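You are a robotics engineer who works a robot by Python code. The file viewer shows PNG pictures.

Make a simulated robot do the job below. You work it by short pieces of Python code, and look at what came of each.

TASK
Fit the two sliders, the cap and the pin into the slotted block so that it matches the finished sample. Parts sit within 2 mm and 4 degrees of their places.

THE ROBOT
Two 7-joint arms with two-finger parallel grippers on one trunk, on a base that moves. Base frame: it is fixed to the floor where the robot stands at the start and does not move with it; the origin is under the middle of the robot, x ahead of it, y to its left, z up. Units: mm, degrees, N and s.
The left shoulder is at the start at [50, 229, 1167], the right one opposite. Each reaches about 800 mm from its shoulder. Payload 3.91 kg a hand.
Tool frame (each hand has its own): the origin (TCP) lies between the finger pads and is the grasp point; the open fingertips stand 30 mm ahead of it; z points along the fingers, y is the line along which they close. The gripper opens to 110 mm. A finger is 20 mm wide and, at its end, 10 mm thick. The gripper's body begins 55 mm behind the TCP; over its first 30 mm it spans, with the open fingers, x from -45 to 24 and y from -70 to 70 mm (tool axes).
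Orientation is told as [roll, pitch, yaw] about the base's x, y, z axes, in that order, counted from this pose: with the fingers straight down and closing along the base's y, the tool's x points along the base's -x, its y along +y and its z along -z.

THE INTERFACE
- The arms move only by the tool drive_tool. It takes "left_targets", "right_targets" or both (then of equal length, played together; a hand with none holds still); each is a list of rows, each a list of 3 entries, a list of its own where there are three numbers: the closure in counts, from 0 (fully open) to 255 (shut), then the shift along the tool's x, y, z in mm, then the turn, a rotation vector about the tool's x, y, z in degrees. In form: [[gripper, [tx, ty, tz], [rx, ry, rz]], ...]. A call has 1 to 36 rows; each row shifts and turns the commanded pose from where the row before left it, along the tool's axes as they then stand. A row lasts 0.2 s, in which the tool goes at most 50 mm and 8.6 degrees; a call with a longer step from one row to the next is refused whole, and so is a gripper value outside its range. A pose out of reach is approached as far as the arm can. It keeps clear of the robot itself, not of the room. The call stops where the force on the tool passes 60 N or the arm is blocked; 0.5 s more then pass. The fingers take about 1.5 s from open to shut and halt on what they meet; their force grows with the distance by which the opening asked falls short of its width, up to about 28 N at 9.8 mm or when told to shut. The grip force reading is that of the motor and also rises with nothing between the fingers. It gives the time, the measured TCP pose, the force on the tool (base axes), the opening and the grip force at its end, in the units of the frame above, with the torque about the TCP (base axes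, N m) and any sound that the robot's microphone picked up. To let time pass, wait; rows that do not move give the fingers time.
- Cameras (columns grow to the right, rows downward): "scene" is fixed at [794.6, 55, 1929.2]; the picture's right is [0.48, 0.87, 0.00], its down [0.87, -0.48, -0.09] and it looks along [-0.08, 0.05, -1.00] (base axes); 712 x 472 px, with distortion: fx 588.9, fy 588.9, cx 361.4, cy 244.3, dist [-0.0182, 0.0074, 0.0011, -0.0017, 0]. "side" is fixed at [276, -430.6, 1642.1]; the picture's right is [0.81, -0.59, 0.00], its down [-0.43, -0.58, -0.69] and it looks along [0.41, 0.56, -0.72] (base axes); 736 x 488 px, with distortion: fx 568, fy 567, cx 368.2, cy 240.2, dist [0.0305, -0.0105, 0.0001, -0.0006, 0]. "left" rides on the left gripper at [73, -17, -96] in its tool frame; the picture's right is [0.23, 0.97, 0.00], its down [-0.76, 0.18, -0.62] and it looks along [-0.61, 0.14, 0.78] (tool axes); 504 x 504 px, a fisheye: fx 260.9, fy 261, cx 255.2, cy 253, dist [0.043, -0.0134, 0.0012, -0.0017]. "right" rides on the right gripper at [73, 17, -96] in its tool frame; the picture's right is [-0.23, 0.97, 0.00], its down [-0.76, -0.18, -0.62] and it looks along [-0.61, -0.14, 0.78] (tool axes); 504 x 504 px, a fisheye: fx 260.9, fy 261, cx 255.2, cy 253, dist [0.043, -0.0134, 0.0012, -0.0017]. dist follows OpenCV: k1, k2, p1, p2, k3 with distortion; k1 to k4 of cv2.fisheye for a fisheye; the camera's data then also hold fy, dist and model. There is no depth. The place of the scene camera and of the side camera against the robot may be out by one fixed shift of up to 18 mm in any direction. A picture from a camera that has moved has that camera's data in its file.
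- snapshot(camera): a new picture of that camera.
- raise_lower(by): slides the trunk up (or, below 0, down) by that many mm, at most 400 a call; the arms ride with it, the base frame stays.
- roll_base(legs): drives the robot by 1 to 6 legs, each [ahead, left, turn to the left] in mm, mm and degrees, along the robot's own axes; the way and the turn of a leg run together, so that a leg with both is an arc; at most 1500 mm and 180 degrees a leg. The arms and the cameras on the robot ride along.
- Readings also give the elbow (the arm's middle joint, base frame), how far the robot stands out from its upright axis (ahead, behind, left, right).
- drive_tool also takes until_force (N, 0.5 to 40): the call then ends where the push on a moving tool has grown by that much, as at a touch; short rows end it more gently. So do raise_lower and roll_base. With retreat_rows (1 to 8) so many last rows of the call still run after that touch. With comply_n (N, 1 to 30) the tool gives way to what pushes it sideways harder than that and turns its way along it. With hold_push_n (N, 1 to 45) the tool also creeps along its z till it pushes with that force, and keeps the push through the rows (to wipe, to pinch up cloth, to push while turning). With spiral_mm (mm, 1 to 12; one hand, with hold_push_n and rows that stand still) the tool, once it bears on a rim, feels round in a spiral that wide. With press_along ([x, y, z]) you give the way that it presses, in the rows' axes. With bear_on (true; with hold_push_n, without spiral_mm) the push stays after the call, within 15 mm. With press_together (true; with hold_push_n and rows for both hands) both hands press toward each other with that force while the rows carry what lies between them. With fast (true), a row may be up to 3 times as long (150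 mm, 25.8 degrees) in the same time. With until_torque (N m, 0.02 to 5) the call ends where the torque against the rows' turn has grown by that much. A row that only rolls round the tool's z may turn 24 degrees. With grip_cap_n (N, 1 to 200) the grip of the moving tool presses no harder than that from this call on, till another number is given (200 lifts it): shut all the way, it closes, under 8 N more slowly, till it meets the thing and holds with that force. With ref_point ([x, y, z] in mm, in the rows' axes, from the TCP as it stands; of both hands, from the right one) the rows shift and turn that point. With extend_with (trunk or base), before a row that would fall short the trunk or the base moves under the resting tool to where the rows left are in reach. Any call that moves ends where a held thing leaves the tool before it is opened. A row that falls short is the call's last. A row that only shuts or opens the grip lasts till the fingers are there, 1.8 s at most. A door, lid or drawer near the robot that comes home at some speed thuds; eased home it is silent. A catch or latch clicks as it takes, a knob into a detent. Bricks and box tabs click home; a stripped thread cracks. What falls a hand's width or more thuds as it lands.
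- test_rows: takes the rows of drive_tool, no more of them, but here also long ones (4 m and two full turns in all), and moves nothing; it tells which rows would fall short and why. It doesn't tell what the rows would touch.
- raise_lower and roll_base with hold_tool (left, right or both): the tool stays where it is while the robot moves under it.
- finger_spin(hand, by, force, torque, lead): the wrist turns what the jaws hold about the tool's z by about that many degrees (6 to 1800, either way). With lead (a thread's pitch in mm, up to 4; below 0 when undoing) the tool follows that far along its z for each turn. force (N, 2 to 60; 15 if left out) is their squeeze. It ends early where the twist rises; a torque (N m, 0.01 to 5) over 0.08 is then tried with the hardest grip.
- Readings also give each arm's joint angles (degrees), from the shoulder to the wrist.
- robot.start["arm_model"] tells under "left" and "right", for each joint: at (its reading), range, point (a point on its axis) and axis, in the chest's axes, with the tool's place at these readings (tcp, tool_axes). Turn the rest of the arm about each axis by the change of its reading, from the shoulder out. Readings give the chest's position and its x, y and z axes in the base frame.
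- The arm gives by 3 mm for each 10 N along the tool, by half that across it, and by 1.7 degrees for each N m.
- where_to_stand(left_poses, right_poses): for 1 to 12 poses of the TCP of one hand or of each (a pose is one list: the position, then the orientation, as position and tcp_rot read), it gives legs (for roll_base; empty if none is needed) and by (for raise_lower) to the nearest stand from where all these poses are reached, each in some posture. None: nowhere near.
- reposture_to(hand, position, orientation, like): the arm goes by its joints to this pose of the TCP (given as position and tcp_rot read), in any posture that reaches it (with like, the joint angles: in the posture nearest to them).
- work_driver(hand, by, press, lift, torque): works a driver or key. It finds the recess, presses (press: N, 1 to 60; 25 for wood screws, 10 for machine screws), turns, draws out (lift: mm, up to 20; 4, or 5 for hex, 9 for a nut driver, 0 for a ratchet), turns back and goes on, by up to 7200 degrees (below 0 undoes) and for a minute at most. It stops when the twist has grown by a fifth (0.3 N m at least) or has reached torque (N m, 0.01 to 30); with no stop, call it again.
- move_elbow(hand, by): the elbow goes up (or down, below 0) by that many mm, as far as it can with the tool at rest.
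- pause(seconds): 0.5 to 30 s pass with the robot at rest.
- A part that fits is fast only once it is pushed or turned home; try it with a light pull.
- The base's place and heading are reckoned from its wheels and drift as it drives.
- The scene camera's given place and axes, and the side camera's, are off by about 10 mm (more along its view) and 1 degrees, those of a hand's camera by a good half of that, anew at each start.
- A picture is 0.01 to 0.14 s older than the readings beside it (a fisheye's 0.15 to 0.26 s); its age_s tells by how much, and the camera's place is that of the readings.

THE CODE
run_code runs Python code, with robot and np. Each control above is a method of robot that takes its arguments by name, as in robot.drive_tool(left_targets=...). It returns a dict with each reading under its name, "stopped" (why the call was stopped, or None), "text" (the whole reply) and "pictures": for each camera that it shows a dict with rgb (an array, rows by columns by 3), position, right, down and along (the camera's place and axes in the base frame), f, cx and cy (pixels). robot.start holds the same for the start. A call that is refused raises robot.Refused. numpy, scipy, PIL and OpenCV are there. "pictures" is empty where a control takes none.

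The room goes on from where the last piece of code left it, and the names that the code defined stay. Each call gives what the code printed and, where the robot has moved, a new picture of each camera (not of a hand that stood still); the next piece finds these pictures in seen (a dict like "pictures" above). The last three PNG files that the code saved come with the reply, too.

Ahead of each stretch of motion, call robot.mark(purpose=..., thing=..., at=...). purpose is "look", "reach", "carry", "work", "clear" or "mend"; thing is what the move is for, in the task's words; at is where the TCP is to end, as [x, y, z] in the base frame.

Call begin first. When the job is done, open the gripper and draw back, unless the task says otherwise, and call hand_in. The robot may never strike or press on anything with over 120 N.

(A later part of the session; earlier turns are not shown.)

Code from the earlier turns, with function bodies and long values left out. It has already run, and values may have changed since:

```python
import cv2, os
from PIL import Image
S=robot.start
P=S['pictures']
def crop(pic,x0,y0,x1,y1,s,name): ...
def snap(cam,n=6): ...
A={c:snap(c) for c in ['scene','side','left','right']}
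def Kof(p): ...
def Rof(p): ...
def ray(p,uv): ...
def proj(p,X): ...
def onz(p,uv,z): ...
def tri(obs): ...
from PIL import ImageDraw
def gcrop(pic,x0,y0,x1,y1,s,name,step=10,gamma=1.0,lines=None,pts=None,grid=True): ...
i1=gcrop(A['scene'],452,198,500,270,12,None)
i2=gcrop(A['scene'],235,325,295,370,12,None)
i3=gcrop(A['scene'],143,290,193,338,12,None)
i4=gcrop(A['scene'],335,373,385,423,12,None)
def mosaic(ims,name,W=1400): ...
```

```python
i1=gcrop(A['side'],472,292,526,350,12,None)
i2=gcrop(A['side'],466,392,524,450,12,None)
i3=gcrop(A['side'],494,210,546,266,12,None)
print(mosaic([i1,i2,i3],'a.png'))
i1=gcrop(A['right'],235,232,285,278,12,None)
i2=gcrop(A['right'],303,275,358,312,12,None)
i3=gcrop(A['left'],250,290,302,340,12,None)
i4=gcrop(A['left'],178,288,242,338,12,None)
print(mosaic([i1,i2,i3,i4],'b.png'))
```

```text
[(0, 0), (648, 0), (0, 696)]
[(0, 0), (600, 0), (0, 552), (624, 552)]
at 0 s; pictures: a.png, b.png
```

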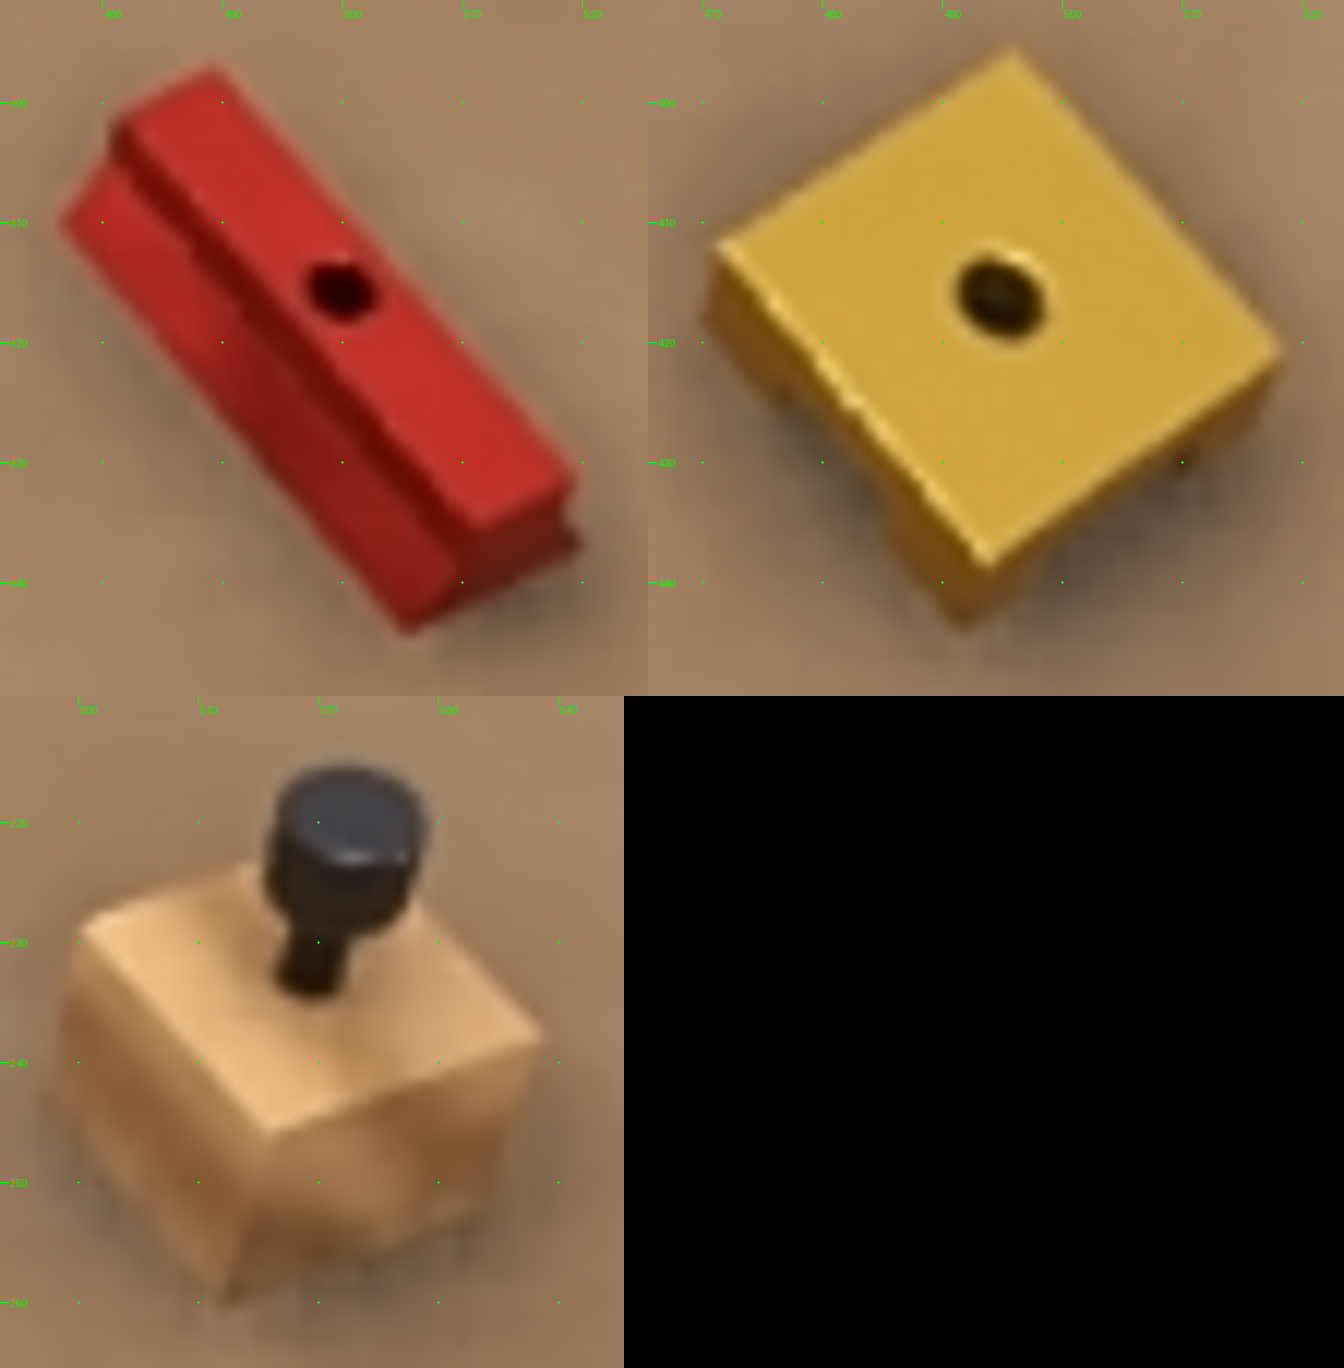

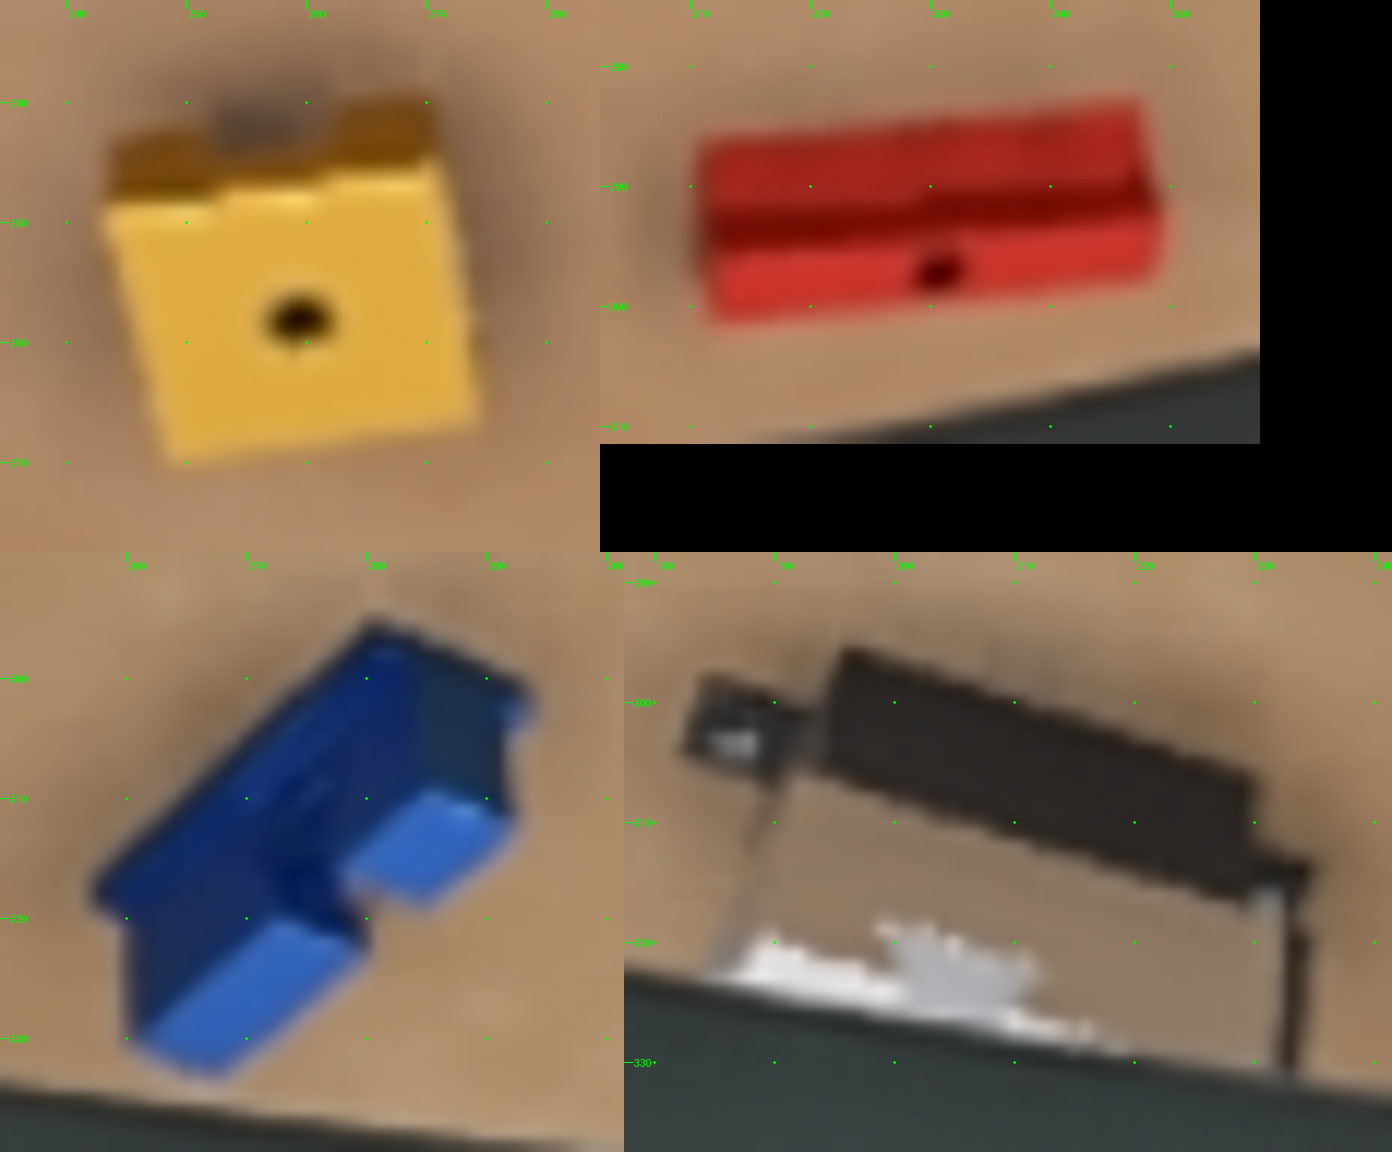

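```python
from scipy.optimize import least_squares
from scipy.spatial.transform import Rotation as Rot
OBS=[]
def add(cam,x0,y0,s,off,d):
    for k,(X,Y) in d.items(): OBS.append((cam,k,(x0+(X-off[0])/s-.5,y0+(Y-off[1])/s-.5)))
add('side',378,162,13,(0,0),dict(k_en=(118,277),k_ef=(593,128),k_on=(440,700),k_of=(935,537),k_sen=(290,220),k_sef=(432,182),k_son=(615,642),k_sof=(762,588),k_scr=(672,1012)))
add('scene',368,255,12,(0,0),dict(k_on=(130,315),k_en=(815,108),k_of=(296,880),k_ef=(988,665),k_sen=(872,303),k_sef=(930,472),k_son=(183,515),k_sof=(238,680),k_scr=(135,610)))
add('left',178,288,12,(624,552),dict(k_scr=(735,742)))
add('side',320,158,18,(0,0),dict(b_sp=(133,305),b_sm=(185,430),b_nsp=(370,255),b_nsm=(425,385),b_nlp=(530,220),b_nlm=(583,350),b_lp=(962,140),b_lm=(1018,262),b_h=(480,450),b_bsm=(222,748),b_blm=(1042,575)))
add('scene',452,198,12,(0,0),dict(b_sm=(200,100),b_sp=(358,72),b_nsm=(235,287),b_nsp=(392,260),b_nlm=(260,417),b_nlp=(415,388),b_lm=(322,765),b_lp=(482,738),b_h=(289,353),b_bsm=(96,146),b_blm=(212,795)))
add('left',250,290,12,(0,552),dict(b_sm=(435,790),b_sp=(518,822),b_nsm=(343,877),b_nsp=(425,908),b_nlm=(283,920),b_nlp=(368,950),b_lm=(135,1047),b_lp=(220,1080),b_bsm=(370,618),b_blm=(90,885)))
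add('side',472,292,12,(0,0),dict(r_pn=(120,120),r_pf=(217,66),r_mn=(475,530),r_mf=(577,478),r_h=(342,291),r_bpn=(60,220),r_bmn=(408,636),r_bmf=(583,545)))
add('scene',235,325,12,(576,0),dict(r_mn=(638,322),r_mf=(680,440),r_pn=(1152,125),r_pf=(1195,240),r_h=(914,280),r_bmn=(650,268),r_bpn=(1157,80),r_bmf=(722,468)))
add('right',303,275,12,(600,0),dict(r_bmn=(697,140),r_bpn=(1142,98),r_mf=(712,325),r_pf=(1157,280),r_h=(940,271)))
add('side',466,392,12,(648,0),dict(c_pn=(714,245),c_pf=(1013,47),c_mf=(1285,350),c_mn=(987,568),c_h=(1001,297)))
add('scene',143,290,12,(0,864),dict(c_mn=(62,1073),c_pn=(368,928),c_pf=(498,1228),c_mf=(200,1370),c_h=(282,1147)))
add('right',235,232,12,(0,0),dict(c_mn=(104,208),c_pn=(440,165),c_pf=(482,425),c_mf=(167,468),c_h=(299,320)))
add('side',494,210,12,(0,696),dict(p_t=(350,815),h_pn=(80,930),h_mn=(272,1135),h_mf=(545,1037)))
add('scene',335,373,12,(600,864),dict(p_t=(880,1222),h_mn=(657,1062),h_pn=(993,955),h_mf=(762,1410)))
add('side',385,85,14,(0,0),dict(s_en=(150,258),s_on=(452,590),s_of=(900,457),s_p=(572,183),s_scr=(650,935)))
add('scene',520,295,12,(0,0),dict(s_en=(925,95),s_on=(255,307),s_of=(437,866),s_p=(698,515),s_scr=(135,562)))
OBS.append(('left','c_h',(48.5,224.5)))
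OBS+= [('scene','t_p',(652,100.3)),('side','t_p',(232,109)),('scene','t_m',(81.5,268))]
OBS+= [('right','t_m',(177,191))]
def adj(p,c):
    q=dict(p); R=Rof(p)@Rot.from_rotvec(np.radians(c[3:6])).as_matrix().T
    q['position']=np.array(p['position'])+c[:3]; q['right'],q['down'],q['along']=R; return q
names=sorted({o[1] for o in OBS}); cams=['scene','side','left','right']
X0=np.array([tri([(A[c],uv) for c,k,uv in OBS if k==n])[0] for n in names])
groups=[['k_en','k_ef','k_on','k_of','k_sen','k_sef','k_son','k_sof','s_en','s_on','s_of'],['b_bsm','b_blm','r_bpn','r_bmn','r_bmf','t_p','t_m'],['b_sm','b_sp','b_nsm','b_nsp','b_nlm','b_nlp','b_lm','b_lp'],['r_pn','r_pf','r_mn','r_mf'],['c_pn','c_pf','c_mn','c_mf'],['k_scr','s_scr']]
def res(v):
    C={c:adj(A[c],v[6*i:6*i+6]) for i,c in enumerate(cams)}; X=v[24:].reshape(-1,3); r=[]
    for c in cams:
        o=[x for x in OBS if x[0]==c]
        r+=list(((proj(C[c],X[[names.index(x[1]) for x in o]])-np.array([x[2] for x in o]))/0.4).ravel())
    for i,c in enumerate(cams):
        s=(12,1) if i<2 else (3,.5)
        r+=list(v[6*i:6*i+3]/s[0])+list(v[6*i+3:6*i+6]/s[1])
    for g in groups:
        z=X[[names.index(n) for n in g],2]; r+=list((z-z.mean())/.1)
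    return np.array(r)
sol=least_squares(res,np.r_[np.zeros(24),X0.ravel()],loss='soft_l1')
print(sol.x[:24].reshape(4,6),sol.cost,len(sol.fun))
XX=dict(zip(names,sol.x[24:].reshape(-1,3)))
for n,x0 in zip(names,X0): print(n,XX[n],x0)
CAL={c:sol.x[6*i:6*i+6] for i,c in enumerate(cams)}
C={c:adj(A[c],CAL[c]) for c in cams}
```

```text
[[ -0.11  -3.42 -11.95   0.81  -0.11  -0.12]
 [ -7.77 -15.81  -3.79   0.22  -0.2   -0.76]
 [ -0.51   0.77   1.34   0.1    0.59   0.84]
 [  0.96   0.06  -0.47   0.17   0.07  -0.28]] 25.885448474422734 280
b_blm [835.93 270.18 848.46] [823.97 260.68 869.41]
b_bsm [741.46 303.89 848.46] [731.27 293.19 869.05]
b_h [783.15 309.56 868.31] [773.11 303.27 885.36]
b_lm [838.18 278.67 889.16] [826.8  270.11 907.18]
b_lp [846.4  300.59 889.16] [834.85 291.23 907.12]
b_nlm [789.17 296.35 889.16] [778.73 287.24 906.88]
b_nlp [796.94 318.   889.16] [786.22 308.11 906.83]
b_nsm [771.14 302.7  889.16] [760.87 293.21 907.81]
b_nsp [779.03 324.52 889.16] [768.44 313.97 907.69]
b_sm [744.36 312.22 889.16] [734.72 302.86 906.72]
b_sp [752.12 334.03 889.15] [742.35 323.88 905.92]
c_h [ 650.09 -246.12  868.58] [ 643.52 -244.14  884.42]
c_mf [ 672.84 -271.5   868.59] [ 665.82 -268.96  889.66]
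c_mn [ 624.21 -268.94  868.58] [ 617.88 -266.61  890.14]
c_pf [ 675.84 -223.84  868.59] [ 668.42 -222.47  889.03]
c_pn [ 627.43 -220.5   868.58] [ 620.55 -219.48  889.96]
h_mf [961.81 -52.03 887.17] [949.55 -51.52 912.04]
h_mn [911.86 -41.58 888.25] [900.49 -41.82 913.04]
h_pn [922.32   7.6  886.84] [910.73   6.56 910.35]
k_ef [883.78 186.59 928.24] [872.86 183.2  946.1 ]
k_en [804.68 203.65 928.23] [795.04 199.41 945.29]
k_of [862.4   87.53 928.24] [852.    85.14 948.28]
k_on [783.41 105.07 928.24] [774.25 101.48 948.21]
k_scr [821.01  88.69 854.98] [810.08  83.98 875.1 ]
k_sef [856.54 192.5  928.23] [846.3  189.07 944.87]
k_sen [832.53 197.35 928.24] [822.2  193.03 946.87]
k_sof [834.75  94.04 928.24] [824.55  91.03 949.21]
k_son [811.    98.43 928.24] [801.26  95.19 948.75]
p_t [941.62 -21.8  923.06] [929.96 -21.72 945.98]
r_bmf [ 796.19 -167.24  848.45] [ 787.03 -166.23  878.85]
r_bmn [ 765.44 -163.07  848.46] [ 757.   -162.54  866.09]
r_bpn [777.59 -83.82 848.45] [768.98 -84.57 864.03]
r_h [ 786.28 -125.85  870.17] [ 777.84 -125.64  885.93]
r_mf [ 789.75 -166.48  869.41] [ 781.5  -165.47  885.69]
r_mn [ 772.01 -164.06  869.41] [ 763.34 -163.21  899.37]
r_pf [801.31 -87.1  869.42] [792.56 -87.38 884.65]
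r_pn [783.58 -85.37 869.41] [774.52 -86.24 896.84]
s_en [994.15 410.07 928.24] [981.85 406.58 940.25]
s_of [1051.91  294.74  928.24] [1038.64  292.06  943.37]
s_on [973.27 311.44 928.23] [961.71 308.52 941.25]
s_p [1019.1   339.61  967.7 ] [1006.97  337.33  979.96]
s_scr [1009.7   296.    854.97] [996.72 292.38 870.84]
t_m [ 500.89 -347.07  848.45] [ 498.83 -353.5   857.7 ]
t_p [736.41 731.21 848.45] [725.55 726.22 852.99]
at 0 s; pictures: none, as the robot has not moved
```

```python
R0=np.diag([-1.,1,-1])
def Rrpy(rpy): return Rot.from_euler('xyz',rpy,degrees=True).as_matrix()@R0
def rpyR(R): return Rot.from_matrix(R@R0.T).as_euler('xyz',degrees=True)
def Rz(a): return Rot.from_euler('z',a,degrees=True).as_matrix()
AM=S['arm_model']
def fk(h,q):
    m=AM[h]; R=np.eye(3); t=np.zeros(3); el=None
    for i in range(7):
        if i==3: el=R@np.array(m['point'][3])+t
        a=np.array(m['axis'][i]); p=np.array(m['point'][i]); Ri=Rot.from_rotvec(a/np.linalg.norm(a)*np.radians(q[i]-m['at'][i])).as_matrix()
        t=R@(p-Ri@p)+t; R=R@Ri
    return R@np.array(m['tcp'])+t, R@np.array(m['tool_axes']).T, el
def ik(h,pos,rpy,base,q0):
    Rb=Rz(base[2]); p=Rb.T@(np.array(pos)-[base[0],base[1],1167]); R=Rb.T@Rrpy(rpy); rg=np.array(AM[h]['range'])
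    def f(q):
        a,b,_=fk(h,q); return np.r_[a-p,Rot.from_matrix(b@R.T).as_rotvec()*300,(q-q0)*.01]
    s=least_squares(f,np.clip(q0,rg[:,0]+1,rg[:,1]-1),bounds=(rg[:,0],rg[:,1])); return s.x,np.linalg.norm(s.fun[:6]),fk(h,s.x)[2]
LP=[[803,304,911,0,0,-19.6],[812,48,960,0,0,77.8],[835,154,960,0,0,77.8]]
RP=[[786,-126,892,0,0,-98.5],[745,152,960,0,0,-12.2],[831,134,960,0,0,-12.2],[650,-246,890,0,0,-3.3],[831,134,970,0,0,-12.2],[942,-22,938,0,0,-12.2],[942,-22,1010,0,0,-12.2],[831,134,1050,0,0,-12.2]]
for base in [(388,141,-12.25)]:
    for h,L in (('left',LP),('right',RP)):
        q=np.array(AM[h]['at'])
        for p in L:
            q,e,el=ik(h,p[:3],p[3:],base,q); print(h,p,q.round(0),round(e,1),el.round(0))
print(robot.where_to_stand(left_poses=LP,right_poses=RP))
gcrop(A['left'],0,150,504,420,3,'a.png',grid=False)
```

```text
left [803, 304, 911, 0, 0, -19.6] [  85.   63.  -98.  123.  -98.   81. -127.] 0.0 [209. 495. -16.]
left [812, 48, 960, 0, 0, 77.8] [ 89.  15. -92.  93. -91.  88. -11.] 0.0 [355. 289.  -5.]
left [835, 154, 960, 0, 0, 77.8] [ 89.  34. -92. 105. -91.  88. -19.] 0.0 [319. 385.  -4.]
right [786, -126, 892, 0, 0, -98.5] [  68.   43.  -77.  104. -106.   92.  -35.] 0.0 [ 275. -424.  -87.]
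right [745, 152, 960, 0, 0, -12.2] [  79.    0.  -83.   97. -100.   98.  -85.] 0.0 [ 355. -211.  -58.]
right [831, 134, 960, 0, 0, -12.2] [  81.   -1.  -82.   78. -101.   96. -101.] 0.0 [ 356. -202.  -46.]
right [650, -246, 890, 0, 0, -3.3] [  72.   78.  -89.  125. -103.   79. -141.] 0.0 [ 128. -529.  -25.]
right [831, 134, 970, 0, 0, -12.2] [  85.   -1.  -85.   79.  -96.   94. -101.] 0.0 [ 359. -203.  -24.]
right [942, -22, 938, 0, 0, -12.2] [  84.    7.  -86.   55.  -97.   89. -133.] 0.0 [ 358. -249.  -32.]
right [942, -22, 1010, 0, 0, -12.2] [  90.    7.  -83.   55.  -94.   96. -132.] 0.0 [ 360. -249.    4.]
right [831, 134, 1050, 0, 0, -12.2] [  94.   -2.  -81.   77.  -89.  100. -101.] 0.0 [ 358. -199.   22.]
{'stopped': None, 'text': 'legs: [[450.0, 150.0, 0.0]]\nby: 0.0', 'legs': [[450.0, 150.0, 0.0]], 'by': 0.0, 'pictures': {}}
at 0 s; pictures: scene, side, a.png
```

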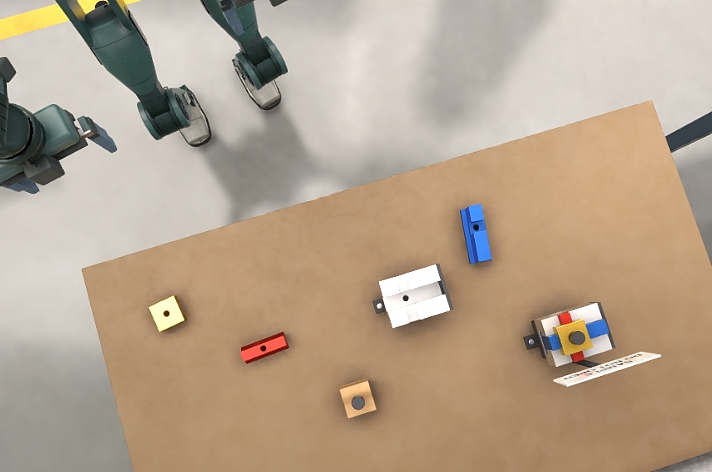

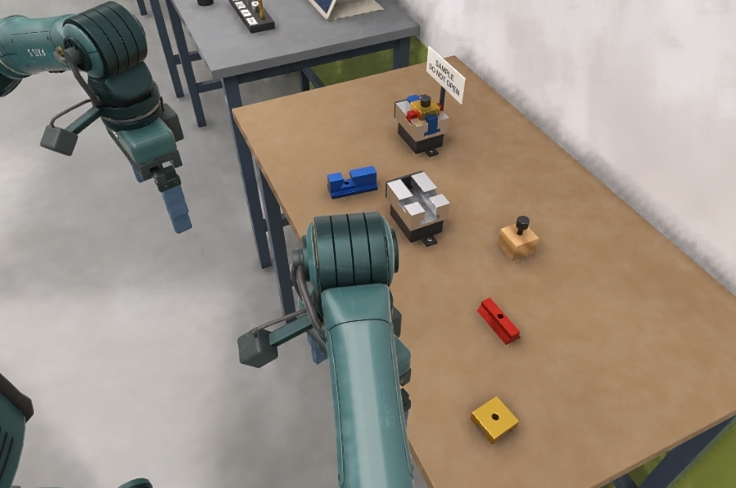

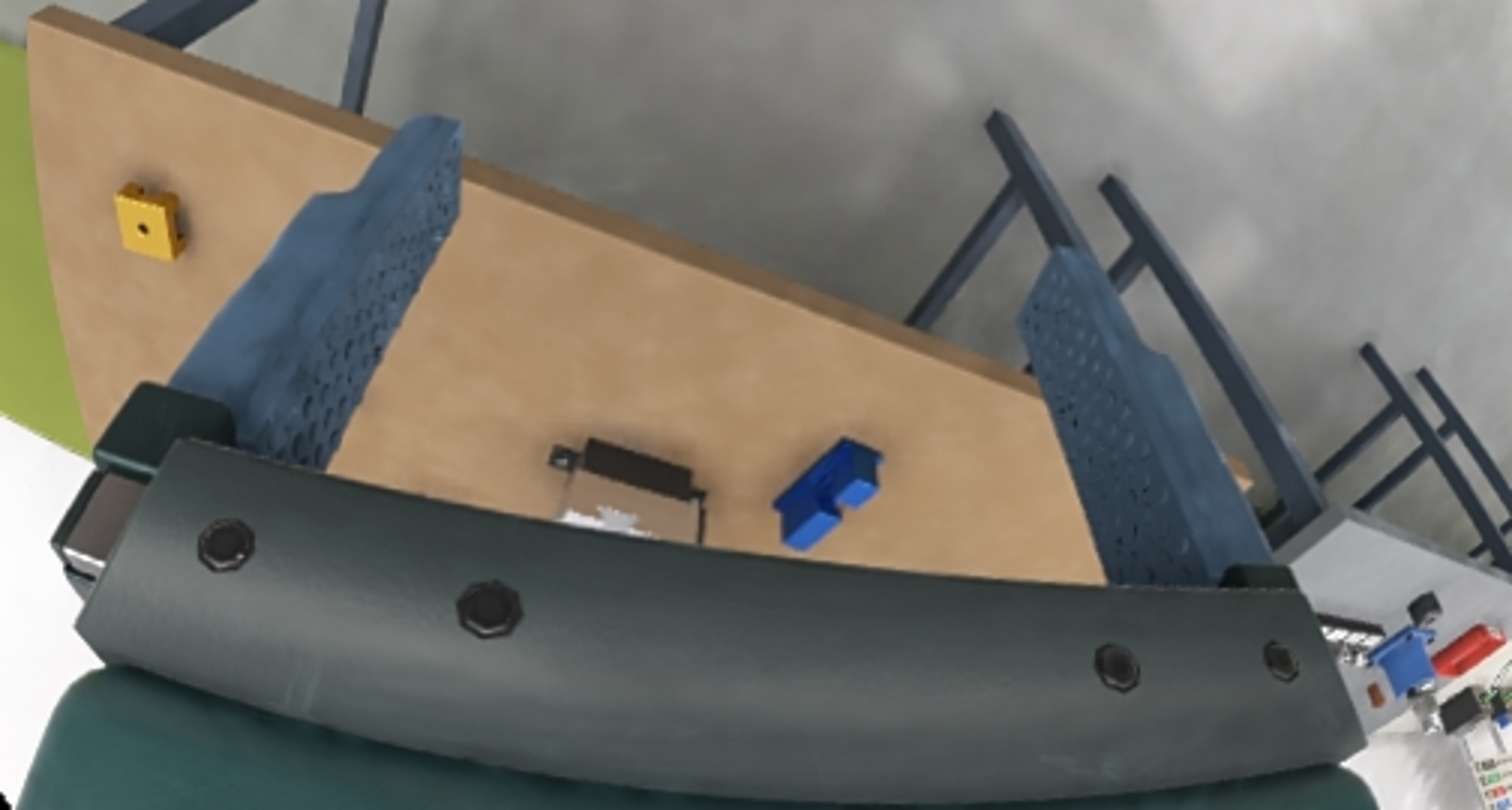

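```python
robot.mark(purpose='reach',thing='blue slider',at=[803,304,911])
r=robot.roll_base(legs=[[368,164,-12.25]])
print(r['text']); LAST=r
```

```text
t: 2.9
left_position: [799.7, 177.5, 1170.5]
left_tcp_rot: [0.0, -0.1, -13.5]
left_contact_force: [0.0, -0.6, -0.9]
left_ft_torque: [0.04, 0.02, 0.0]
left_finger_gap: 110.2
left_grasp_force: 0.0
left_joint angles: [110.6, 39.8, -78.6, 106.3, -66.9, 108.2, -108.1]
left_elbow: [756.0, 457.6, 1261.4]
right_position: [762.6, -177.8, 1129.9]
right_tcp_rot: [0.1, 0.0, -13.6]
right_contact_force: [-0.2, 0.1, -0.4]
right_ft_torque: [-0.03, -0.01, -0.01]
right_finger_gap: 110.2
right_grasp_force: 0.2
right_joint angles: [96.0, 44.5, -69.6, 102.1, -80.0, 113.0, -119.6]
right_elbow: [559.0, -365.2, 1198.2]
trunk travel left (down, up): [-387.0, 116.0]
robot x, y, heading: [389.2, 124.7, -13.4]
stands out: [482.0, 295.0, 476.0, 503.0]
chest position: [386.1, 122.3, 1167.5]
chest axes: [[0.9724, -0.2332, -0.0001], [0.2332, 0.9724, -0.0002], [0.0001, 0.0001, 1.0]]
at 3 s; pictures: scene, right, left, side
```

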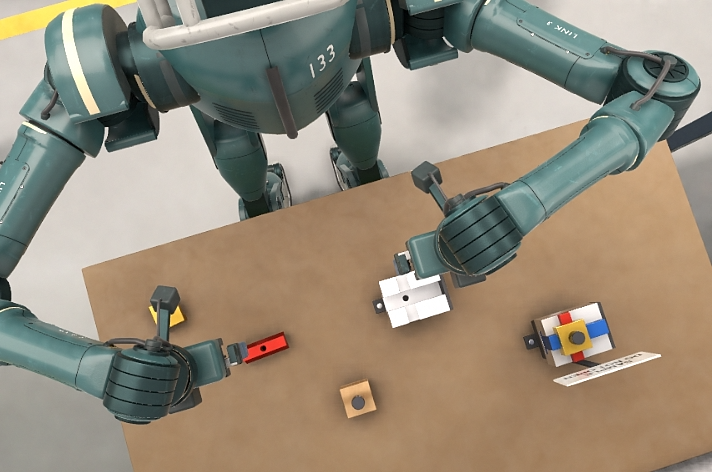

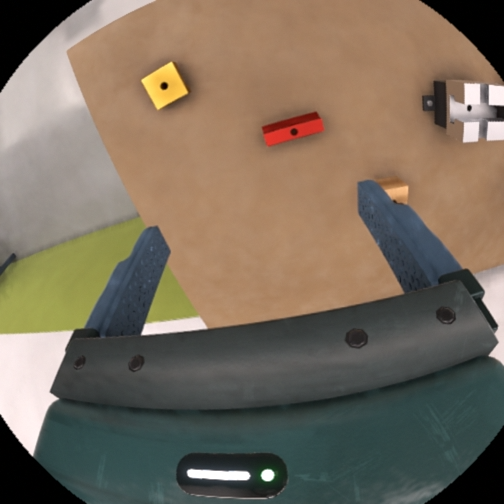

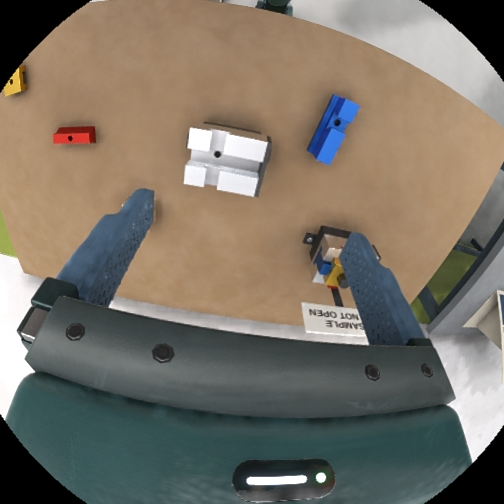

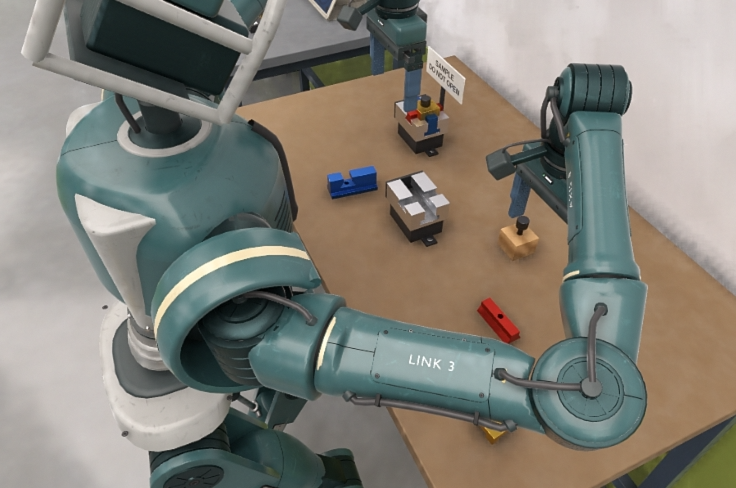

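```python
V={}  # views
def rec(name,h,r,n=5):
    p=snap(h,n); p['hand']=h; p['tcp']=np.array(r[h+'_position']); p['Rt']=Rrpy(r[h+'_tcp_rot']); p['gap']=r[h+'_finger_gap']; V[name]=p
    print(name,'cam in tool',p['Rt'].T@(p['position']-p['tcp']),(Rof(p)@p['Rt']).round(4).tolist()); return p
for h in ('left','right'):
    p=A[h]; p['hand']=h; p['tcp']=np.array(S[h+'_position']); p['Rt']=Rrpy(S[h+'_tcp_rot'])
    print(h,p['Rt'].T@(p['position']-p['tcp']),(Rof(p)@p['Rt']).round(4).tolist())
rec('L1','left',r); rec('R1','right',r)
allX=np.array(list(XX.values()))
q=adj(V['L1'],CAL['left'])
gcrop(q,175,112,281,206,12,'a.png',pts=proj(q,allX))
i1=gcrop(q,300,88,366,170,12,None,pts=proj(q,allX)); i2=gcrop(q,48,120,98,150,12,None,pts=proj(q,allX))
print(mosaic([i1,i2],'b.png'))
q=adj(V['R1'],CAL['right'])
i1=gcrop(q,135,55,195,115,10,None,pts=proj(q,allX)); i2=gcrop(q,255,105,330,152,10,None,pts=proj(q,allX)); i3=gcrop(q,415,72,504,150,10,None,pts=proj(q,allX))
print(mosaic([i1,i2,i3],'c.png'))
```

```text
left [ 74.33 -15.8  -96.63] [[0.2265, 0.974, 0.0017], [-0.7612, 0.1781, -0.6235], [-0.6076, 0.1399, 0.7818]]
right [ 72.63  16.84 -93.07] [[-0.2274, 0.9738, 0.0011], [-0.7623, -0.1773, -0.6225], [-0.606, -0.1424, 0.7826]]
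L1 cam in tool [ 73.9  -17.06 -95.03] [[0.2276, 0.9738, 0.0001], [-0.7621, 0.1782, -0.6225], [-0.6062, 0.1416, 0.7826]]
R1 cam in tool [ 72.34  17.23 -93.57] [[-0.2256, 0.9742, 0.0002], [-0.7608, -0.1761, -0.6246], [-0.6085, -0.1411, 0.7809]]
[(0, 0), (792, 0)]
[(0, 0), (600, 0), (0, 600)]
at 3 s; pictures: a.png, b.png, c.png
```

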